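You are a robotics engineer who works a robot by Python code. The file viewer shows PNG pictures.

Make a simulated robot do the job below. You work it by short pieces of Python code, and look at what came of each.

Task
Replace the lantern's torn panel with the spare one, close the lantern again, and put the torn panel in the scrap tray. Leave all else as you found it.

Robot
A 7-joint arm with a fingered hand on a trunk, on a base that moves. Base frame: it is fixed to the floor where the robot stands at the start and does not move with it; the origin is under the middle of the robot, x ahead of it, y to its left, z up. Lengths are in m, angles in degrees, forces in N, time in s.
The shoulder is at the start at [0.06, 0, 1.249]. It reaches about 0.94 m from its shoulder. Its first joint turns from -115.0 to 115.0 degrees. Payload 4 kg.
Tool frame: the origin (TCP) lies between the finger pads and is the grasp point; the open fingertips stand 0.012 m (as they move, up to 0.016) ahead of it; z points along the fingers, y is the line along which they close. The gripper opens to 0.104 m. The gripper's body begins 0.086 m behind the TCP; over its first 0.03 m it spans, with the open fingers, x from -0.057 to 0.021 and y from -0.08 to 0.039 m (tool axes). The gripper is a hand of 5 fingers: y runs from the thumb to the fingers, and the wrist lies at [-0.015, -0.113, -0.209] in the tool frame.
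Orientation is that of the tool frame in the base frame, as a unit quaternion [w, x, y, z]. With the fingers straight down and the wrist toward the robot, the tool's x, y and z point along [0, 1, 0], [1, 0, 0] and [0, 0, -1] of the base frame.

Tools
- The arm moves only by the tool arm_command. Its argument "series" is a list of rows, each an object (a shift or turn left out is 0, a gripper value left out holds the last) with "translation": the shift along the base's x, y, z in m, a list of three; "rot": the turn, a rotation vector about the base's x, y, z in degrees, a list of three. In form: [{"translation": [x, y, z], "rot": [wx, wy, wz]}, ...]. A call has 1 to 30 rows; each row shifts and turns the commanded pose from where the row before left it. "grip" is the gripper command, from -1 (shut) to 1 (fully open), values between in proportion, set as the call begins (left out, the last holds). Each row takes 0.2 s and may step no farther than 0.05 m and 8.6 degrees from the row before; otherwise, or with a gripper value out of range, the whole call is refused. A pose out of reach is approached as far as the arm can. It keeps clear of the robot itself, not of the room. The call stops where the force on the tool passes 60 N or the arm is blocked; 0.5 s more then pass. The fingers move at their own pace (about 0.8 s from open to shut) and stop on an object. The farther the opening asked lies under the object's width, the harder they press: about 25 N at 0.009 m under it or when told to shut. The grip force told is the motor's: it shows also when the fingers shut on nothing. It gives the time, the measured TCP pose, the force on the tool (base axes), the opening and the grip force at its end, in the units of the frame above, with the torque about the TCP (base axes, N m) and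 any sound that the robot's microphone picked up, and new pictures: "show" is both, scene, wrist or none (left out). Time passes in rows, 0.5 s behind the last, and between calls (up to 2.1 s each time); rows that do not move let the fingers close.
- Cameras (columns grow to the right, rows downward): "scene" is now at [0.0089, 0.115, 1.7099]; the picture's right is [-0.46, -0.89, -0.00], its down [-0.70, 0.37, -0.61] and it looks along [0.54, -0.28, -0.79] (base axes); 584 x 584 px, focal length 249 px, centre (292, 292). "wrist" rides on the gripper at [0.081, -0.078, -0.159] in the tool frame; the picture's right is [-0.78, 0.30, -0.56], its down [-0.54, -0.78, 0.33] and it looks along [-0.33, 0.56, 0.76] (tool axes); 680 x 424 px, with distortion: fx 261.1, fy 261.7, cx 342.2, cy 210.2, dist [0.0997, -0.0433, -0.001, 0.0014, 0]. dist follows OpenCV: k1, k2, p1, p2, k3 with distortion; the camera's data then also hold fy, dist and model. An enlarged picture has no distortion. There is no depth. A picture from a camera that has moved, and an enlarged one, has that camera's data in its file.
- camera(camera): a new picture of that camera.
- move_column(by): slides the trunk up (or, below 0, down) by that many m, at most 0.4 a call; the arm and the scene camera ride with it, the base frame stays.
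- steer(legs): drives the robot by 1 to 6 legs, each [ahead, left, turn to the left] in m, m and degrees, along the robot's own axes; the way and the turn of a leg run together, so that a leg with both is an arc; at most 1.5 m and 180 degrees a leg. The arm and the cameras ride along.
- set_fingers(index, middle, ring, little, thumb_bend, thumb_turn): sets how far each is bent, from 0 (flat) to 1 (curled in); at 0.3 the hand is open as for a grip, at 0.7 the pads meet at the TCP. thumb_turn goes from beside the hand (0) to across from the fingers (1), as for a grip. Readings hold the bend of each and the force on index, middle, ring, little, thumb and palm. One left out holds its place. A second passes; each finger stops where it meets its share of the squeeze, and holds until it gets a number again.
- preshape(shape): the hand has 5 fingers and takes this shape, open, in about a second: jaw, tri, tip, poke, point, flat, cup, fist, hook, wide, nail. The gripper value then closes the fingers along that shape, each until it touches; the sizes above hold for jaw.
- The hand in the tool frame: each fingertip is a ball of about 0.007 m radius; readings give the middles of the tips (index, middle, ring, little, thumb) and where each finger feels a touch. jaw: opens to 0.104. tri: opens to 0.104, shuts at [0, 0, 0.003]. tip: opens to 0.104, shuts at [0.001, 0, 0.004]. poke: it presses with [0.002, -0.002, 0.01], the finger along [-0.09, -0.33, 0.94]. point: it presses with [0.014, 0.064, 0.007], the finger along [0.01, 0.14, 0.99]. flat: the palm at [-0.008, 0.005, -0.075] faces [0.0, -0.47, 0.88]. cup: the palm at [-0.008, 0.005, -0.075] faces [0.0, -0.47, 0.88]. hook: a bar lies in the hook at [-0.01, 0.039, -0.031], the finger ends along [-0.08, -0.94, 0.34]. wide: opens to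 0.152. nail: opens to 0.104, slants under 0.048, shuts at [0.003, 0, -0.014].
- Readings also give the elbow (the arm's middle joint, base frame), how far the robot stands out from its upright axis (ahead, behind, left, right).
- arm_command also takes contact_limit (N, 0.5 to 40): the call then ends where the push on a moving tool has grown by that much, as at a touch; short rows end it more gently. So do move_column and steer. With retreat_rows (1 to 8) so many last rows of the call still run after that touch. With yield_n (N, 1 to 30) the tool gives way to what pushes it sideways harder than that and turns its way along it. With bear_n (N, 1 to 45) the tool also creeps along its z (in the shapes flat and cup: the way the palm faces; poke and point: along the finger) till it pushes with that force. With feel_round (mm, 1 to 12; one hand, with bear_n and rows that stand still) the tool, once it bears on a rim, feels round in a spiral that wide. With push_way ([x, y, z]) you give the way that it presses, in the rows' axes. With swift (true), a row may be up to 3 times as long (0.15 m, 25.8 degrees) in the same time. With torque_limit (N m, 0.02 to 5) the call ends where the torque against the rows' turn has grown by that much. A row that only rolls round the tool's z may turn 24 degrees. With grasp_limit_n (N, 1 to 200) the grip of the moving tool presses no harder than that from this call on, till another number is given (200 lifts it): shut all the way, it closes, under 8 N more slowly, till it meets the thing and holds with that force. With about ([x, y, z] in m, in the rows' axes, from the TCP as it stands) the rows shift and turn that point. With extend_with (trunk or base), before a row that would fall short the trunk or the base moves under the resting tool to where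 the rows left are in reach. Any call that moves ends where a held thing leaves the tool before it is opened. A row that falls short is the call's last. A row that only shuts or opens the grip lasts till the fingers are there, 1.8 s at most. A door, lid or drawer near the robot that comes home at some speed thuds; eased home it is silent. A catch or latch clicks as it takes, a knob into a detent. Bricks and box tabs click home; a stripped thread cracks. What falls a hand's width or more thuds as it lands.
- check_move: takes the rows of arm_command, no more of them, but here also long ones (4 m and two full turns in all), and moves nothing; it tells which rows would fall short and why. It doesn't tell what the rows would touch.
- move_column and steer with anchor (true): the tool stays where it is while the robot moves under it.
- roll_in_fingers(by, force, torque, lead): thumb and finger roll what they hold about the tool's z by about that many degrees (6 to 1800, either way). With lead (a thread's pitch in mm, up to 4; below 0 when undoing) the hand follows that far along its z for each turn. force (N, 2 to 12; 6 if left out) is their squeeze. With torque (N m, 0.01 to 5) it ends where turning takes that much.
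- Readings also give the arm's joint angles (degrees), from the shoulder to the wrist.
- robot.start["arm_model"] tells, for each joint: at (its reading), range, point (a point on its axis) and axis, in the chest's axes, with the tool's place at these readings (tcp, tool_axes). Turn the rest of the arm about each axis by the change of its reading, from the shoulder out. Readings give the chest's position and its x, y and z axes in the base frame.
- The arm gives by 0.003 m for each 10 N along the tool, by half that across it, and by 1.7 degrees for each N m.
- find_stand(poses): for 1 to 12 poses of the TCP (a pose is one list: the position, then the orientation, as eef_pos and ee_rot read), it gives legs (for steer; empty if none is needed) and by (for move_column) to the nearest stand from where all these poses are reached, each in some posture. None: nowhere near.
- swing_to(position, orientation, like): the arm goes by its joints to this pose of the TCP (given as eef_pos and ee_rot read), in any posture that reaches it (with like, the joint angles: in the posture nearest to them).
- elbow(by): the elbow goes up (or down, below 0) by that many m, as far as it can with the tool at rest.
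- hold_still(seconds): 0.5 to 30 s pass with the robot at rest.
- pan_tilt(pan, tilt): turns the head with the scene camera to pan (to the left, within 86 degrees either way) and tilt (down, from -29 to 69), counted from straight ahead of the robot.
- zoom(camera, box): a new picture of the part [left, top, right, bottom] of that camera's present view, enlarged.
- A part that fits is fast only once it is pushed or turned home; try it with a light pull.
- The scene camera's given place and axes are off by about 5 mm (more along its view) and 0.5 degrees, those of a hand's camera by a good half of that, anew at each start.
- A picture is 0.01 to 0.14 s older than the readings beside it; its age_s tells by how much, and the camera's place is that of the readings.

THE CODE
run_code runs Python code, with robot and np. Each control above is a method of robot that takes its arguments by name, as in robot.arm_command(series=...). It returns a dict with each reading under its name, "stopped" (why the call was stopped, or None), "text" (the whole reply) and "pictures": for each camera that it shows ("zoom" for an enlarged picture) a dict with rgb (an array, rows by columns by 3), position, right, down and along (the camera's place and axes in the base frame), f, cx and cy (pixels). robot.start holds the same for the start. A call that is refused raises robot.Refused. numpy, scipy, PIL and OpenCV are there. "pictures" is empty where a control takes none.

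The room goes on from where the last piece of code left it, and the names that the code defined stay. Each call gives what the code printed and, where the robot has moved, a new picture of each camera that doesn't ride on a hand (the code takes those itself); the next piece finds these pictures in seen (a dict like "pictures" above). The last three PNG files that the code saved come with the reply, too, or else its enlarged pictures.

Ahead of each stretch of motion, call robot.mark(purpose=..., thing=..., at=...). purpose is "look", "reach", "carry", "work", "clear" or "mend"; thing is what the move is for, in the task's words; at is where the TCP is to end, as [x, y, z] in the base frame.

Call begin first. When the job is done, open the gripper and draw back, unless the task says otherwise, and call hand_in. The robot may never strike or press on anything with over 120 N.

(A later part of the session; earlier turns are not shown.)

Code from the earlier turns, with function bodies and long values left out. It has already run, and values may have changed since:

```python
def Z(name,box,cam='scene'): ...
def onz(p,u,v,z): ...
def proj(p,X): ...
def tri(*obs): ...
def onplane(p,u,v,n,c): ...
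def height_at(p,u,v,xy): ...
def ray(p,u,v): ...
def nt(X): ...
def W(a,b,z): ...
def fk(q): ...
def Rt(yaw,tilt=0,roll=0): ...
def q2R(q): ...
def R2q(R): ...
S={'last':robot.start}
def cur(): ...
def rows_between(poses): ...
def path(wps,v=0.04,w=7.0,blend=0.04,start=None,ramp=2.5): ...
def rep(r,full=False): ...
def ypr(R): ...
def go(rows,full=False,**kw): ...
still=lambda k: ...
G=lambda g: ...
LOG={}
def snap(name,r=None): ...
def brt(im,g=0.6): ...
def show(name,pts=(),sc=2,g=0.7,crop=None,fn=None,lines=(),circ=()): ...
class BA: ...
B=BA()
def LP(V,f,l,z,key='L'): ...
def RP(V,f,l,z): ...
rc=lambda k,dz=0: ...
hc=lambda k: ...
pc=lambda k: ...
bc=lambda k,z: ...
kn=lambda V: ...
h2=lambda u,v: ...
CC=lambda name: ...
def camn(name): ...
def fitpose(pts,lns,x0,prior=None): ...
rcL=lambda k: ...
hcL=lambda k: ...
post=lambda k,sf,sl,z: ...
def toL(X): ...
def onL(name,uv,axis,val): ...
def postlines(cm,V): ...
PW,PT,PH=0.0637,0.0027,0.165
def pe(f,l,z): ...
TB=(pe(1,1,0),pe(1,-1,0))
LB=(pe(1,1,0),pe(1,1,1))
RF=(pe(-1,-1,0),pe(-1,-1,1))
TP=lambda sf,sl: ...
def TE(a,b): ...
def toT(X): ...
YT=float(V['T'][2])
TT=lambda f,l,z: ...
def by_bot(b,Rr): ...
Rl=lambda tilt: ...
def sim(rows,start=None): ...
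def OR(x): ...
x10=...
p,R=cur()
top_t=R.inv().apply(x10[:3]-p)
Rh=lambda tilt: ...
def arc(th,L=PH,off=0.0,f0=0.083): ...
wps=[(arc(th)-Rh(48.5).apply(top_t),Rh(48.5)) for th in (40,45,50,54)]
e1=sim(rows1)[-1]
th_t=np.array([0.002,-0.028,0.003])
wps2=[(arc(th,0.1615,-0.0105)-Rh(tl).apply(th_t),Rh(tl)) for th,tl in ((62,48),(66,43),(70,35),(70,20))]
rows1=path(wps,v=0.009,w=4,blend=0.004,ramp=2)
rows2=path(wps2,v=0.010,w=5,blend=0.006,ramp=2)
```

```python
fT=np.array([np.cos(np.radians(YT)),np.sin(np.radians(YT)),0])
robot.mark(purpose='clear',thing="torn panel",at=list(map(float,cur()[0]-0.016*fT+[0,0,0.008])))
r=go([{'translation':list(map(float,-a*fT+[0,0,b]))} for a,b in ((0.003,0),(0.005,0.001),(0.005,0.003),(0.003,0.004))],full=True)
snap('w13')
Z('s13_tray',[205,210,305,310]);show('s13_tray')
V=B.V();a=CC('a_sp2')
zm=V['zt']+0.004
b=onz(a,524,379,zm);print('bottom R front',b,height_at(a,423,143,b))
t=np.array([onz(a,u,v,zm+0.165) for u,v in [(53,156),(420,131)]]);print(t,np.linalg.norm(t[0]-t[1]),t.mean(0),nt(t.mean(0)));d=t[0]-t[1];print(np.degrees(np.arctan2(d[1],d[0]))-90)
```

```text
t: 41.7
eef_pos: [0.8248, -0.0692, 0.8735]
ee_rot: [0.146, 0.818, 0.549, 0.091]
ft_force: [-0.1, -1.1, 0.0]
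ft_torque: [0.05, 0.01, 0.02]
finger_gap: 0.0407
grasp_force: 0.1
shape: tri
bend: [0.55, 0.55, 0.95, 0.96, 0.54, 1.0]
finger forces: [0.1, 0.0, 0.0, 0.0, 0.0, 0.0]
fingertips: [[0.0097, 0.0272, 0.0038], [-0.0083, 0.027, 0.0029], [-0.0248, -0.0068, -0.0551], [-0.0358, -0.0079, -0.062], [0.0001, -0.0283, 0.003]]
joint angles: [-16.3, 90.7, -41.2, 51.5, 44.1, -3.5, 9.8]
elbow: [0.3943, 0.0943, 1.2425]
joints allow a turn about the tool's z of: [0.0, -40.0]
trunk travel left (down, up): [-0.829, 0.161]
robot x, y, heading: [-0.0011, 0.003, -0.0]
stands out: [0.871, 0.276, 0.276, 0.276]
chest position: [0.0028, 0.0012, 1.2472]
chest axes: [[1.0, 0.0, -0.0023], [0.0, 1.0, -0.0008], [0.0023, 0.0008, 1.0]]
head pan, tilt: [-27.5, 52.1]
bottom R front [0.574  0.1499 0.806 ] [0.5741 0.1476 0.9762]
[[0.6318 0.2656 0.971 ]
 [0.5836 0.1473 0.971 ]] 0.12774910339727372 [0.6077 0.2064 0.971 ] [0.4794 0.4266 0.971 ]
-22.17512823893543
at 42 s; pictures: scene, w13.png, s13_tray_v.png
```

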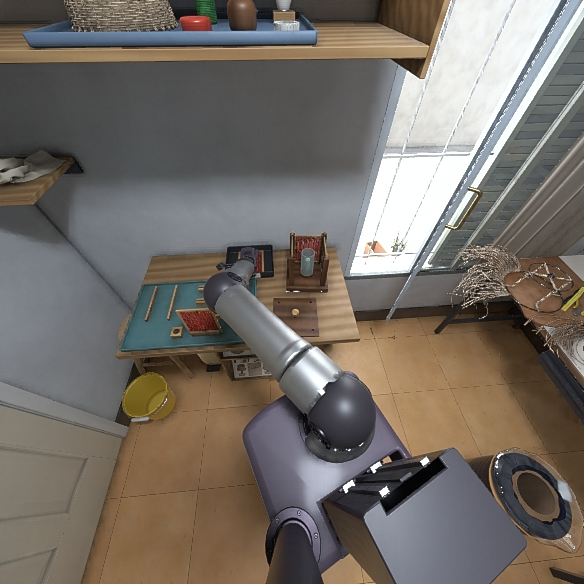

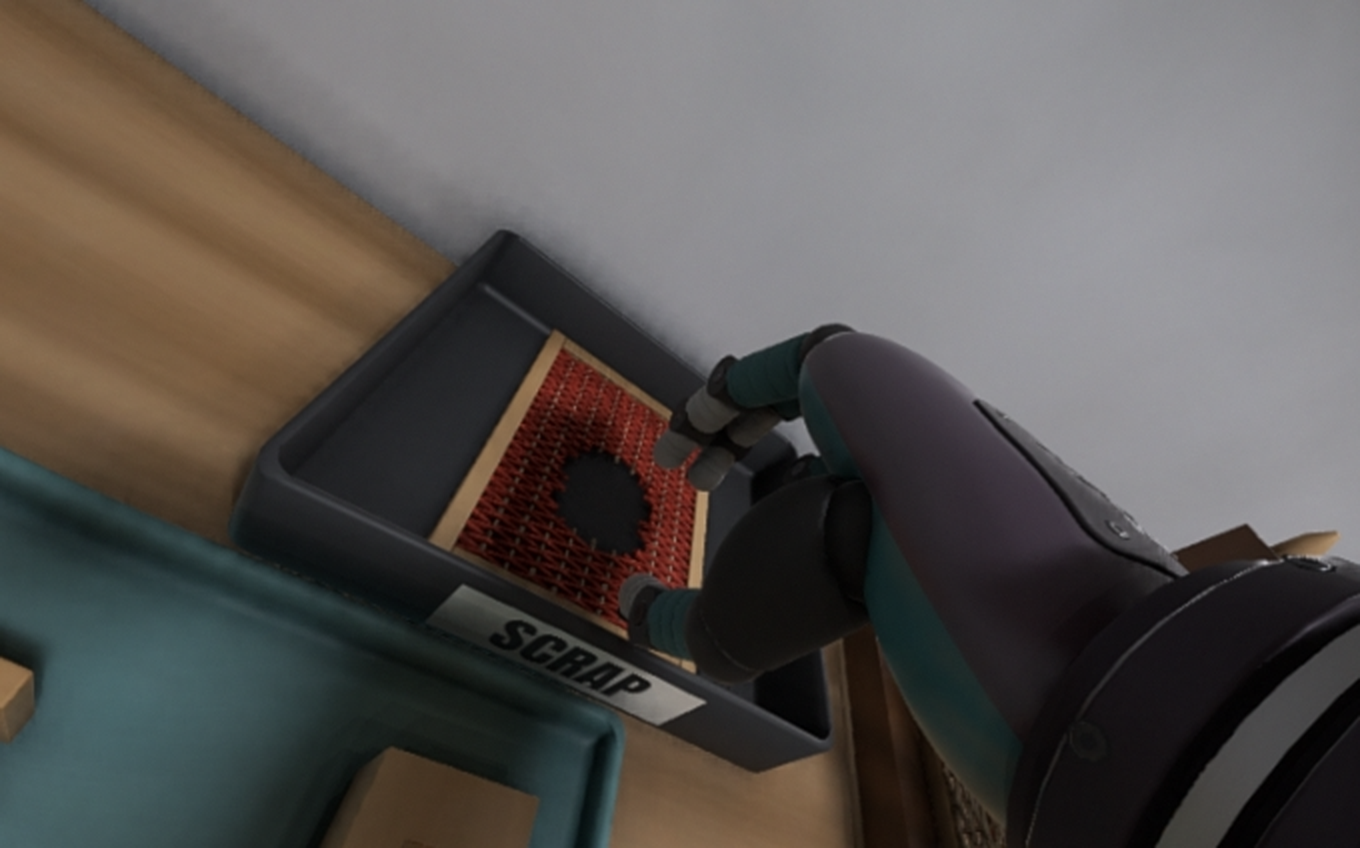

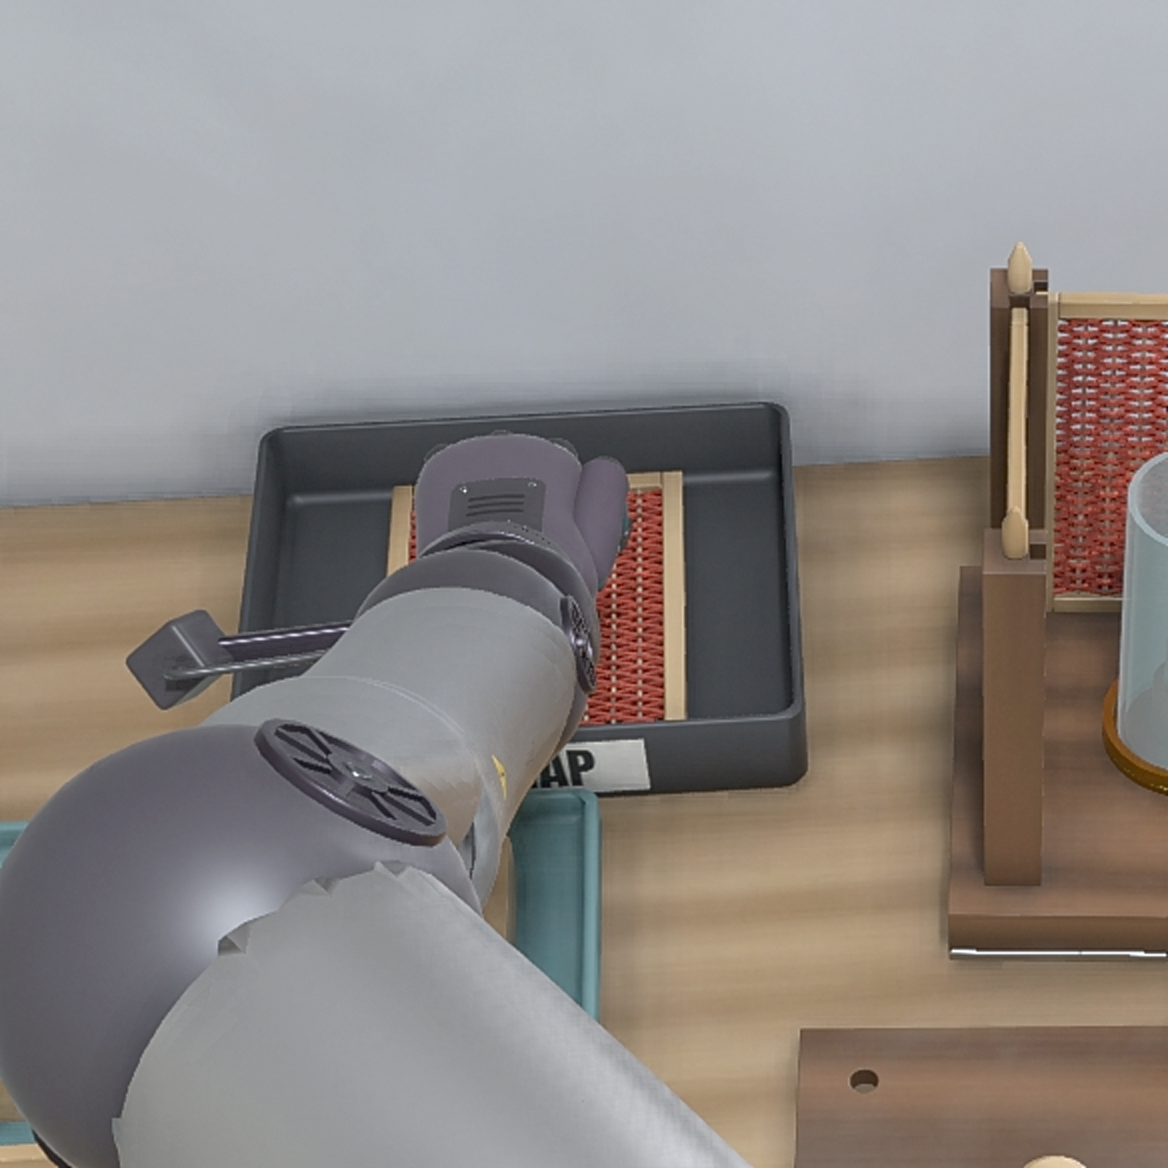

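```python
YS=-22.2
SP=np.array([0.605,0.2075,0.971])
robot.mark(purpose='reach',thing="spare panel",at=list(map(float,SP)))
p,R=cur()
rows=path([(p-0.03*fT+[0,0,0.10],Rt(YS,12)),(W(0.58,0.385,1.05),Rt(YS)),(SP+[0,0,0.055],Rt(YS))],v=0.04,blend=0.05)
for pp,RR in sim(rows): print(nt(pp).round(3),ypr(RR))
print(robot.check_move(series=rows)['text'])
r=go(rows,grip=G(0.034),full=True)
snap('w14')
```

```text
[0.782 0.257 0.888] [-22.16  18.65  -0.59]
[0.773 0.257 0.918] [-22.18  16.35  -0.38]
[0.759 0.26  0.953] [-22.2   13.45  -0.15]
[0.736 0.273 0.98 ] [-22.2   10.74  -0.02]
[0.707 0.293 0.995] [-22.2    8.61   0.  ]
[0.677 0.314 1.008] [-22.2    6.61   0.  ]
[0.648 0.336 1.021] [-22.2    4.62   0.  ]
[0.619 0.357 1.033] [-22.2    2.62   0.  ]
[0.587 0.377 1.042] [-22.2    0.97   0.  ]
[0.553 0.395 1.043] [-22.2    0.12   0.  ]
[0.518 0.41  1.036] [-22.2  -0.    0. ]
[0.491 0.421 1.029] [-22.2  -0.    0. ]
[0.477 0.427 1.026] [-22.2  -0.    0. ]
every row is in reach
fingertips at the last pose, as now bent (base frame): [[0.633, 0.206, 1.022], [0.626, 0.19, 1.023], [0.588, 0.187, 1.081], [0.583, 0.177, 1.088], [0.578, 0.218, 1.023]]
t: 44.7
eef_pos: [0.6045, 0.2088, 1.0257]
ee_rot: [0.001, 0.829, 0.559, -0.001]
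ft_force: [0.0, 0.5, -0.9]
ft_torque: [0.0, -0.01, 0.0]
finger_gap: 0.0343
grasp_force: 0.2
shape: tri
bend: [0.57, 0.57, 0.95, 0.96, 0.56, 1.0]
finger forces: [0.1, 0.1, 0.1, 0.0, 0.0, 0.0]
fingertips: [[0.0093, 0.0235, 0.0036], [-0.0091, 0.0244, 0.0042], [-0.0248, -0.0068, -0.0551], [-0.0358, -0.0079, -0.062], [0.0002, -0.0253, 0.0034]]
joint angles: [-63.7, 60.7, -54.0, 90.7, 33.7, 24.2, 31.8]
elbow: [0.1966, 0.2715, 1.4176]
joints allow a turn about the tool's z of: [110.0, -200.0]
trunk travel left (down, up): [-0.829, 0.161]
robot x, y, heading: [-0.0011, 0.003, -0.0]
stands out: [0.661, 0.276, 0.35, 0.276]
chest position: [0.0026, 0.0027, 1.2466]
chest axes: [[1.0, -0.0001, -0.0013], [0.0001, 1.0, -0.002], [0.0013, 0.002, 1.0]]
head pan, tilt: [-27.5, 52.1]
at 45 s; pictures: scene, w14.png
```

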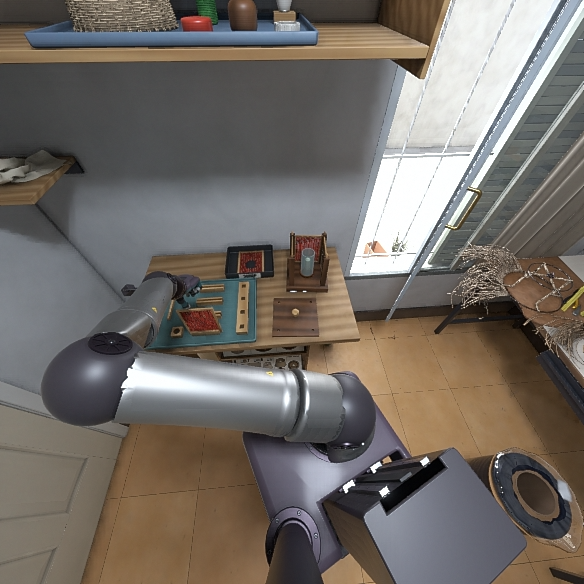

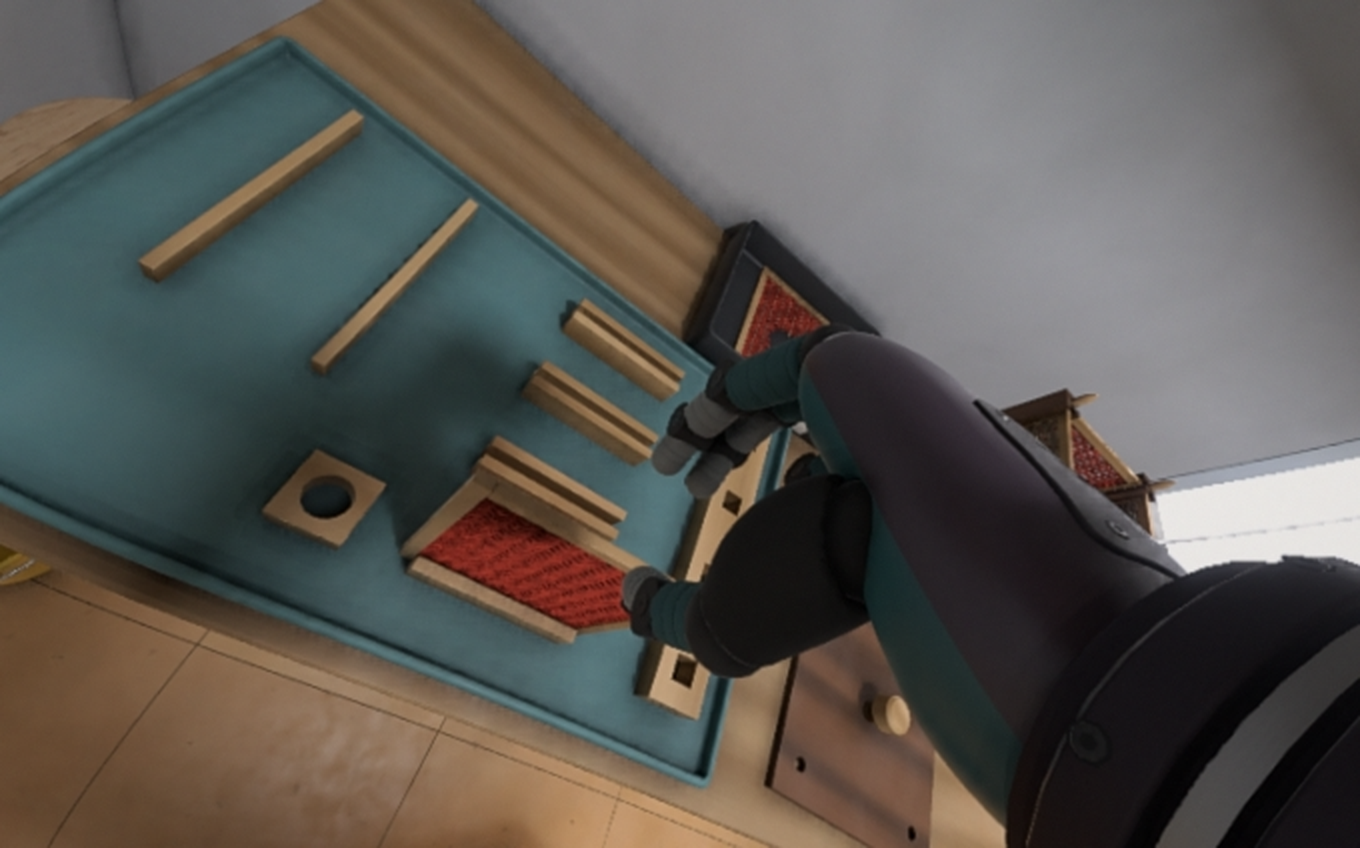

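```python
Z('w14_L',[190,222,300,292],'wrist');Z('w14_R',[245,260,345,330],'wrist');Z('s14_sp',[170,285,228,343])
show('w14_L');show('w14_R');show('s14_sp')
```

```text
at 45 s; pictures: w14_L_v.png, w14_R_v.png, s14_sp_v.png
```

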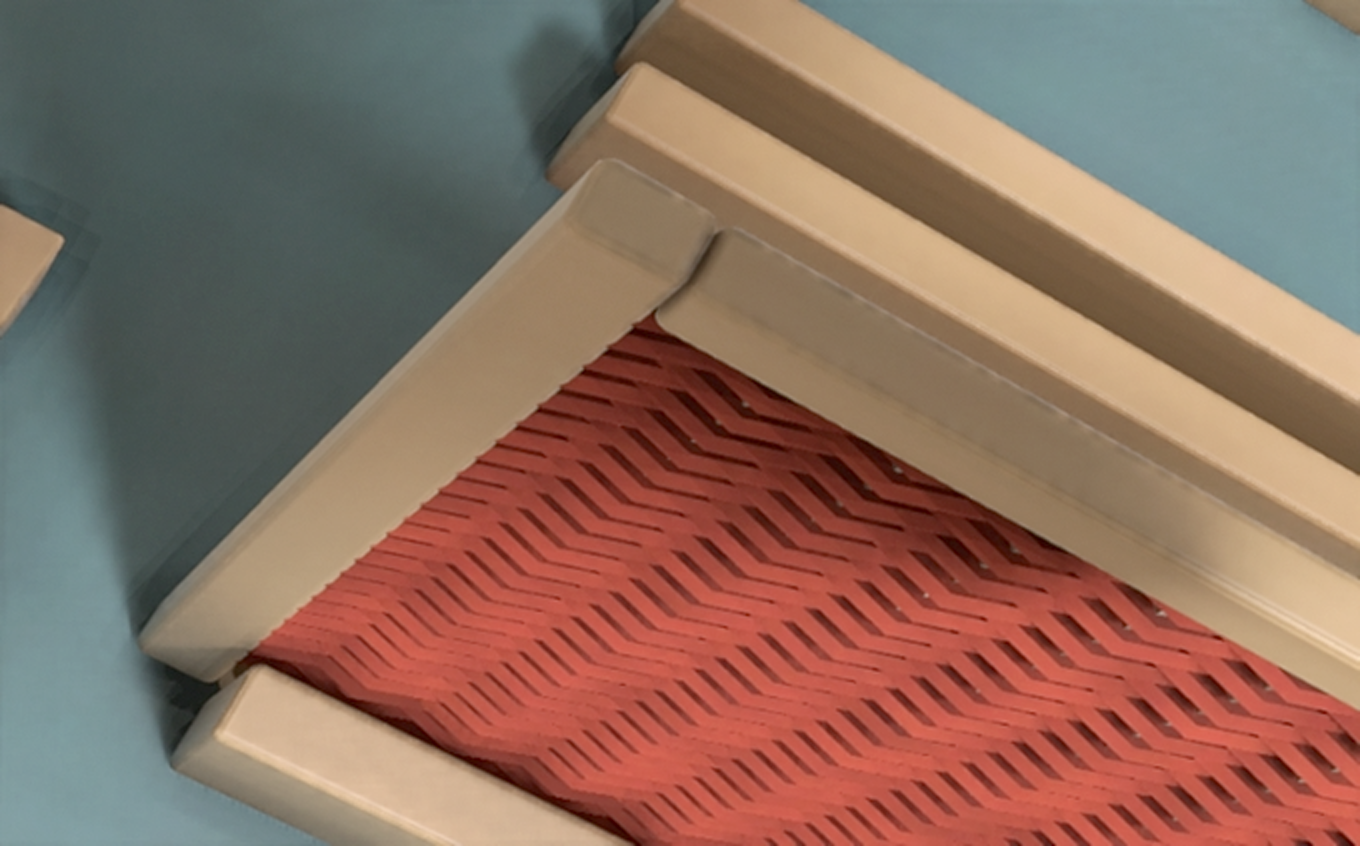

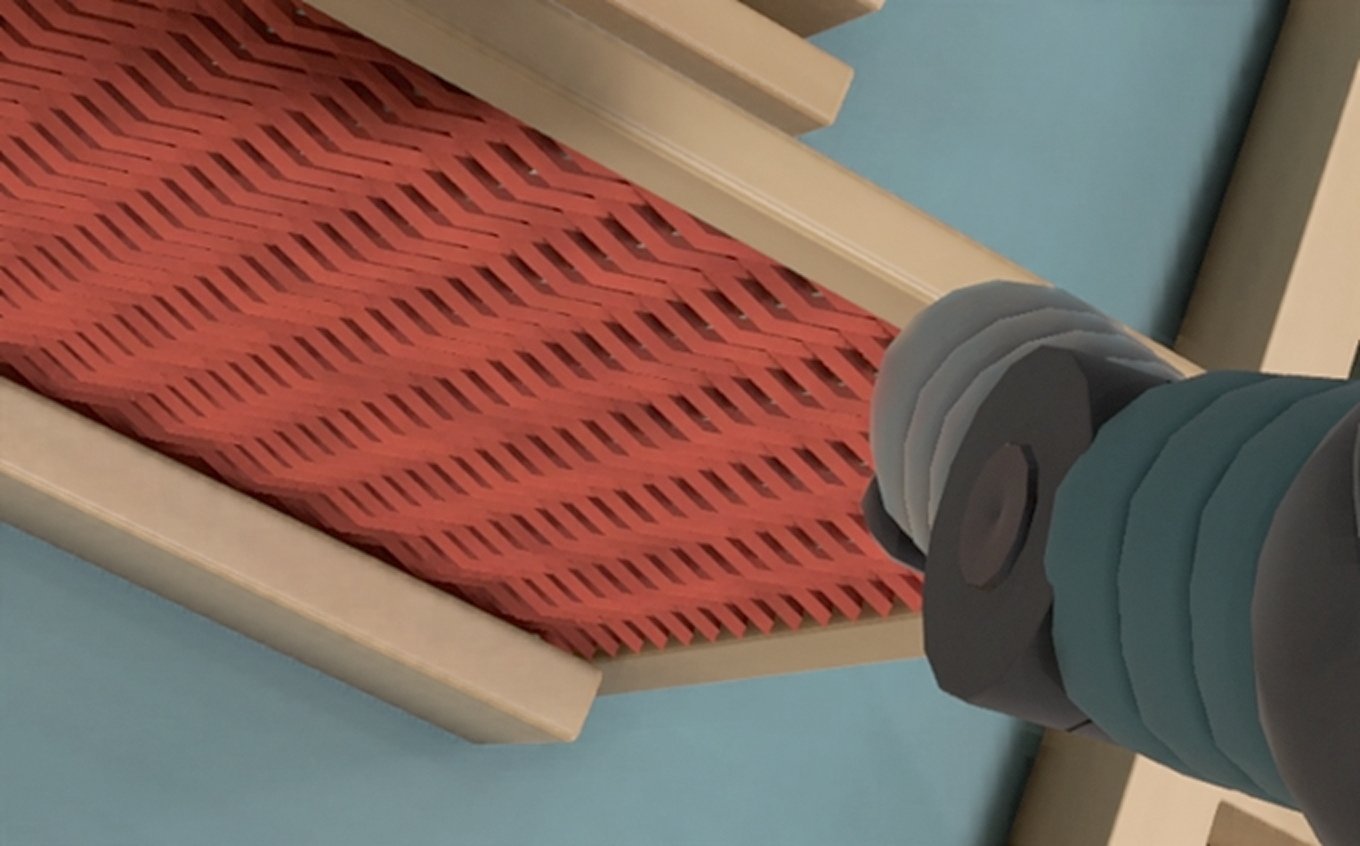

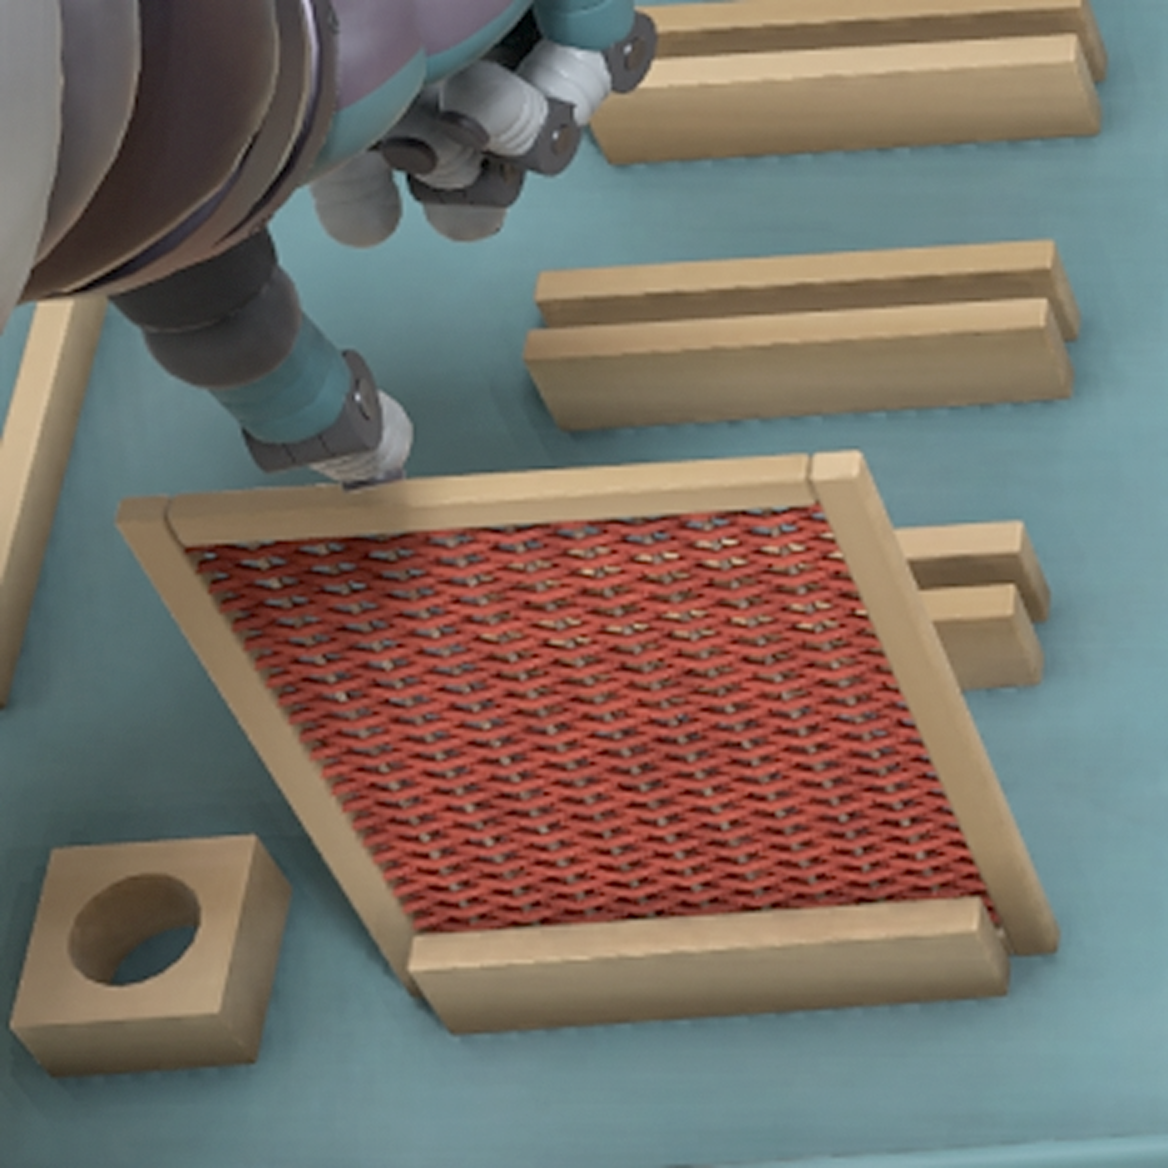

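```python
B.add('SP',[0.605,0.2075,0.971,-22.2,0,0]);B.add('PH',0.165,0.002);B.add('PW',0.0637,0.0005)
def SPp(f,l,z,key='SP',labs=False):
    return lambda V:V[key][:3]+OR(V[key]).apply([f*PT,(l if labs else l*V['PW']),-z*V['PH']])
def SE(a,b,key='SP'): return lambda V:(SPp(*a,key=key)(V),SPp(*b,key=key)(V))
B.pt('w14_L',h2(719,228),SPp(1,0.055,0.003,labs=True),1.5,'junction')
B.ln('w14_L',[h2(745,236),h2(1358,585)],SE((1,1,0),(1,-1,0)),1.2);B.ln('w14_R',[h2(800,138),h2(1030,274)],SE((1,1,0),(1,-1,0)),1.2)
B.ln('w14_L',[h2(560,196),h2(160,605)],SE((1,1,0),(1,1,1)),1.2)
B.ln('w14_R',[h2(602,694),h2(920,657)],SE((-1,-1,0),(-1,-1,1)),1.2)
B.pt('w14_L',h2(135,648),SPp(-1,1,1),2);B.pt('w14_L',h2(214,685),SPp(-1,0.055,1,labs=True),2)
B.ln('s14_sp',[h2(130,499),h2(855,452)],SE((1,1,0),(1,-1,0)),1.2)
B.ln('s14_sp',[h2(117,524),h2(405,985)],SE((-1,1,0),(-1,1,1)),1.2);B.ln('s14_sp',[h2(864,458),h2(1057,928)],SE((1,-1,0),(1,-1,1)),1.2)
B.pt('s14_sp',h2(1057,953),SPp(-1,-1,1),1.5);B.pt('s14_sp',h2(167,497),SPp(1,0.055,0,labs=True),1.5);B.pt('s14_sp',h2(811,454),SPp(1,-0.055,0,labs=True),1.5)
p14,R14=LOG['w14'];tips=np.array(S['last']['fingertips'])
for nm,uv,i,sg in [('s14_sp',h2(358,204),0,2.5),('s14_sp',h2(464,199),1,3),('s14_sp',h2(366,433),4,4)]:
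    B.pt(nm,uv,(lambda X:(lambda V:X))(p14+R14.apply(tips[i])),sg,'tip')
B.solve(2.0);B.pr('dw','ds','L','zt','zp','SP','PH','PW','v_w14','v_s14')
V=B.V();print('top in tool',R14.inv().apply(V['SP'][:3]-p14),ypr(R14))
```

```text
cost 57.8391756107937 297
w1_fing tip [317. 311.] [19.5  1.1]
w2_k tip [302.  94.] [-2.  -8.5]
w6_rail tip [502.5  67.5] [-1.8  9.6]
w6_rail tip [568. 112.] [-1.5  6.2]
w14_R  [400.  69. 515. 137.] [-2.6  0.1]
dw [ 0.0023 -0.0021  0.0014 -0.0129 -0.0838 -0.1182] +- [0.0005 0.0005 0.0011 0.0702 0.0652 0.081 ]
ds [-0.0035  0.001  -0.0028 -0.14   -0.2225 -0.5218] +- [0.0023 0.002  0.0019 0.1291 0.135  0.1148]
L [  0.6845  -0.3018 -27.6669] +- [0.0004 0.0007 0.103 ]
zt 0.8021 +- 0.0014
zp 1.0006 +- 0.001
SP [  0.6012   0.2072   0.9741 -22.2699  -1.5846  -0.0096] +- [0.0008 0.0005 0.0012 0.1594 0.1706 0.1101]
PH 0.165 +- 0.0012
PW 0.0638 +- 0.0002
v_w14 [-0.0002  0.0002 -0.0001 -0.0317 -0.0454  0.0085] +- [0.0004 0.0004 0.0004 0.0789 0.0782 0.0773]
v_s14 [-0.      0.     -0.     -0.0137 -0.0044 -0.0181] +- [0.0004 0.0004 0.0004 0.0663 0.0648 0.0759]
top in tool [-0.0026 -0.0025  0.0516] [-22.02   0.03  -0.16]
at 45 s; pictures: none, as the robot has not moved
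```

```python
V=B.V();YS=float(V['SP'][3]);fS=np.array([np.cos(np.radians(YS)),np.sin(np.radians(YS)),0])
SG_=V['SP'][:3]+0.0012*fS+[0,0,-0.001]
rows=path([(SG_+[0,0,0.022],Rt(YS)),(SG_,Rt(YS))],v=0.015,blend=0.01,ramp=2)
r=go(rows,grip=G(0.026));print(SG_-cur()[0])
snap('w15');Z('w15_L',[205,195,335,315],'wrist');Z('s15_sp',[170,290,228,348])
for k in ('w15_L','s15_sp'):
    cm=camn(k);show(k,[proj(cm,SPp(*q)(V))-0.5 for q in [(1,1,0),(-1,1,0),(-1,1,1),(1,-1,0),(-1,-1,0),(-1,-1,1)]])
```

```text
{'t': 46.1, 'eef_pos': [0.6023, 0.2053, 0.9745], 'ft_force': [0.2, 0.2, 0.3], 'ft_torque': [0.03, 0.0, -0.03], 'finger_gap': 0.0249, 'grasp_force': 0.1, 'finger forces': [0.1, 0.0, 0.0, 0.0, 0.0, 0.1], 'stopped': None} ypr [-22.02  -0.13  -0.19]
[ 0.      0.0014 -0.0014]
at 46 s; pictures: scene, w15.png, w15_L_v.png, s15_sp_v.png
```

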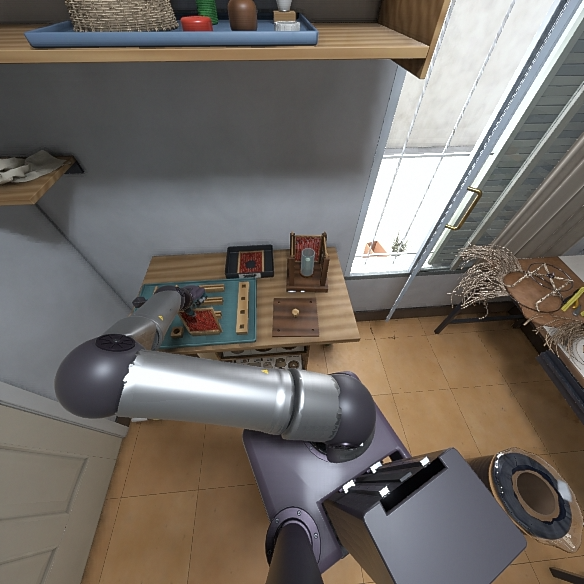

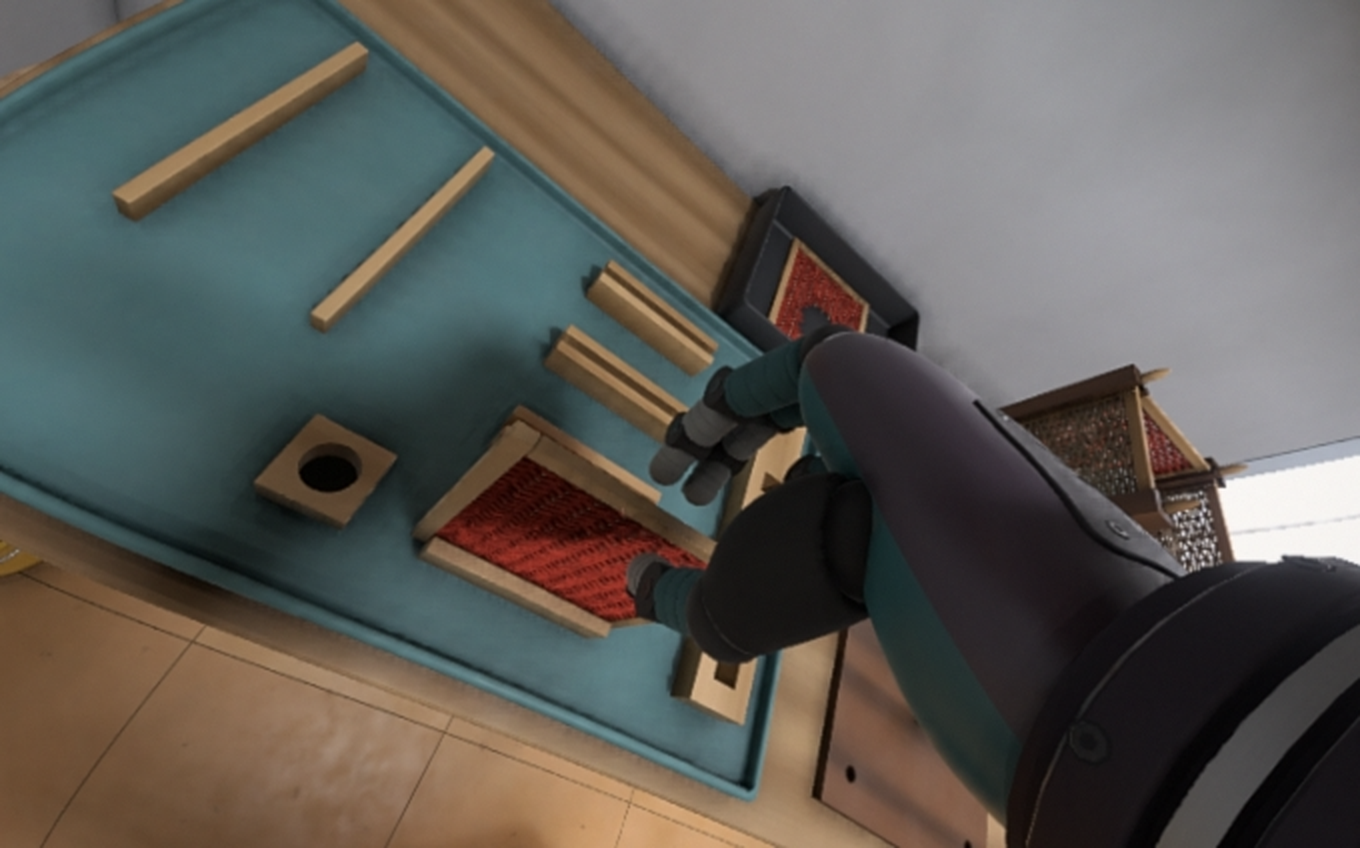

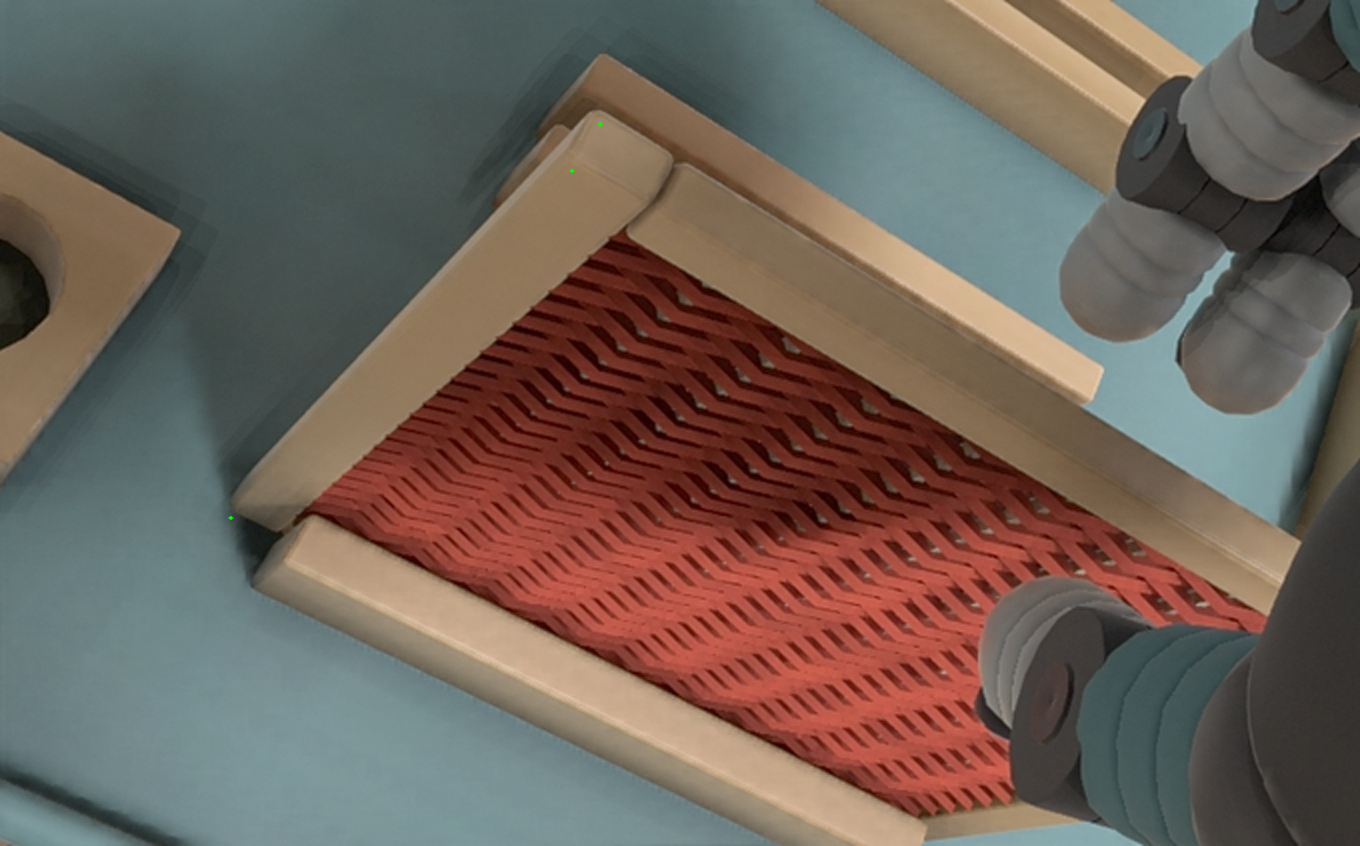

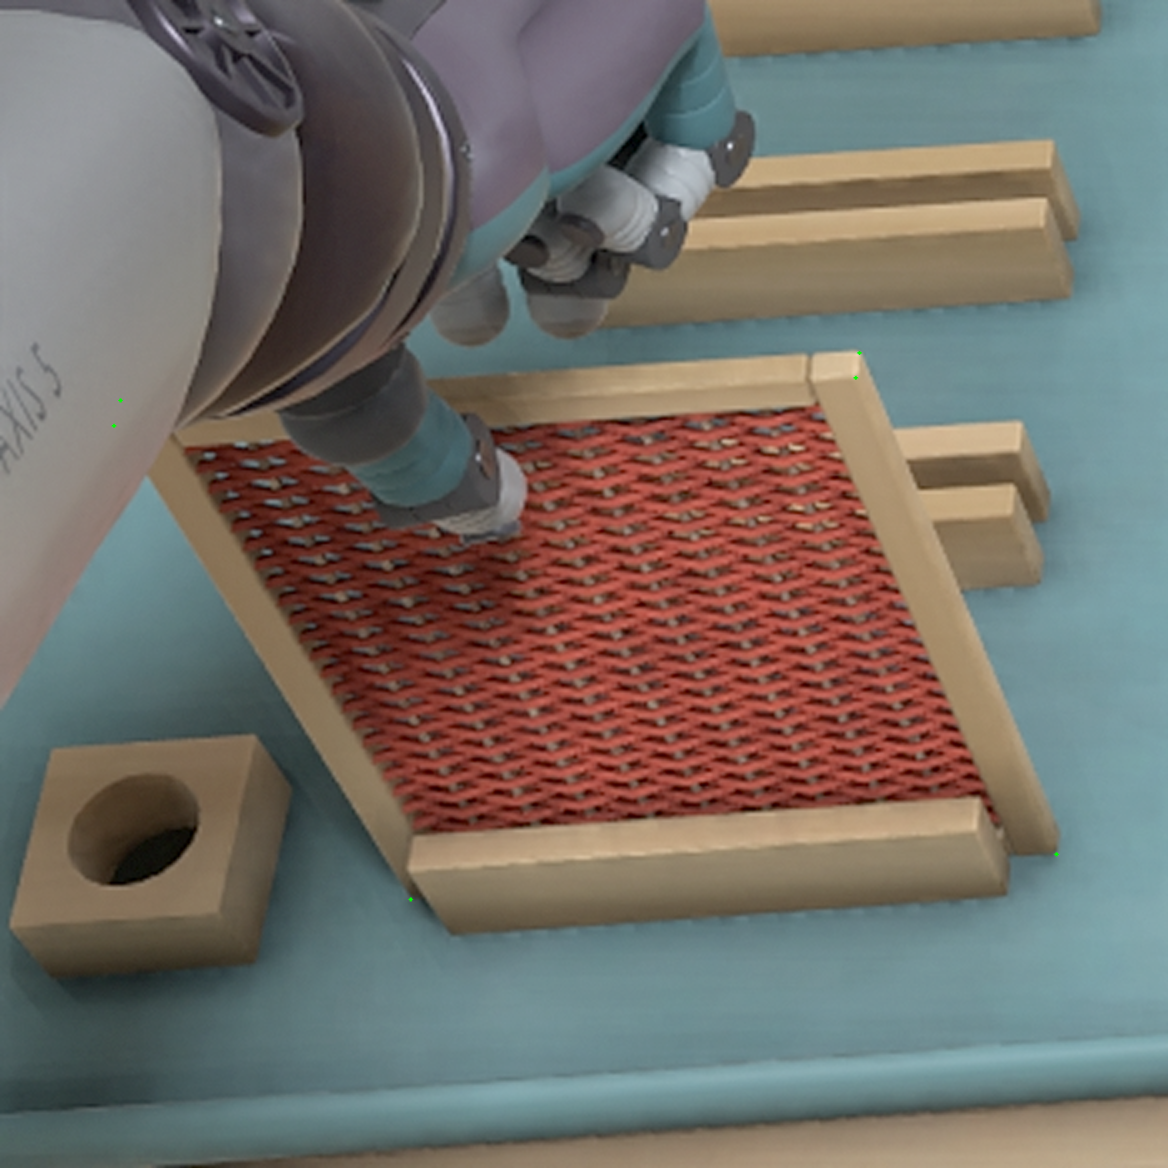

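```python
nm='w15_L';p,R=cur()
x15=fitpose([(nm,h2(675,160),np.array([PT,0.055,-0.0005])),(nm,h2(229,509),pe(-1,1,1)),(nm,h2(280,533),np.array([-PT,0.055,-PH]))],
 [(nm,[h2(700,172),h2(1298,538)],*TB),(nm,[h2(560,143),h2(250,474)],*LB),(nm,[h2(928,840),h2(1075,825)],*RF)],
 V['SP'],prior=[.002,.002,.0007,.3,1,.3])
tt_=R.inv().apply(x15[:3]-p);print(tt_)
d=R.apply(tt_-np.array([0,-0.0013,-0.001]));print(d)
d=np.clip(d,-0.003,0.003)
r=go([{'translation':list(map(float,d*0.85))}]+still(4),grip=-1,grasp_limit_n=12,full=True)
snap('w16');Z('w16_k',[270,200,400,320],'wrist');show('w16_k')
```

```text
pose [  0.6026   0.2081   0.9744 -22.3032  -1.5759  -0.0488] sd [0.0003 0.0002 0.0007 0.1355 0.115  0.0762] res [ 0.  -0.2 -0.5 -0.5  0.2  0.5  0.1 -0.6  0.2  0.4  0.5 -1.3  0.7  0.4  0.5 -0.1  0.  -0.1]
[ 0.0027 -0.0007  0.0001]
[ 0.0015  0.0023 -0.0011]
t: 47.6
eef_pos: [0.6035, 0.2064, 0.9733]
ee_rot: [0.001, 0.829, 0.559, -0.001]
ft_force: [-0.2, -0.6, 0.4]
mean force: [0.06, -0.06, 0.14]
ft_torque: [-0.02, -0.01, 0.02]
finger_gap: 0.0012
grasp_force: 12.2
shape: tri
bend: [0.69, 0.7, 0.98, 0.99, 0.69, 1.0]
finger forces: [6.3, 4.9, 0.0, 0.0, 11.1, 0.1]
fingertips: [[0.0083, 0.0067, 0.004], [-0.0086, 0.0066, 0.0038], [-0.0257, -0.0071, -0.0594], [-0.0364, -0.008, -0.065], [0.0003, -0.0097, 0.0033]]
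touch: [[0.0086, 0.0022, 0.0044], [-0.0092, 0.0019, 0.0036], -, -, [-0.0001, -0.0037, 0.0033]]
joint angles: [-61.9, 66.6, -50.5, 90.0, 38.2, 19.3, 31.0]
elbow: [0.2104, 0.2805, 1.388]
joints allow a turn about the tool's z of: [120.0, -200.0]
trunk travel left (down, up): [-0.829, 0.161]
robot x, y, heading: [-0.0011, 0.003, -0.0]
stands out: [0.648, 0.276, 0.36, 0.276]
chest position: [0.0016, 0.0025, 1.2491]
chest axes: [[1.0, 0.0, -0.0015], [0.0, 1.0, -0.002], [0.0015, 0.002, 1.0]]
head pan, tilt: [-27.5, 52.1]
at 48 s; pictures: scene, w16.png, w16_k_v.png
```

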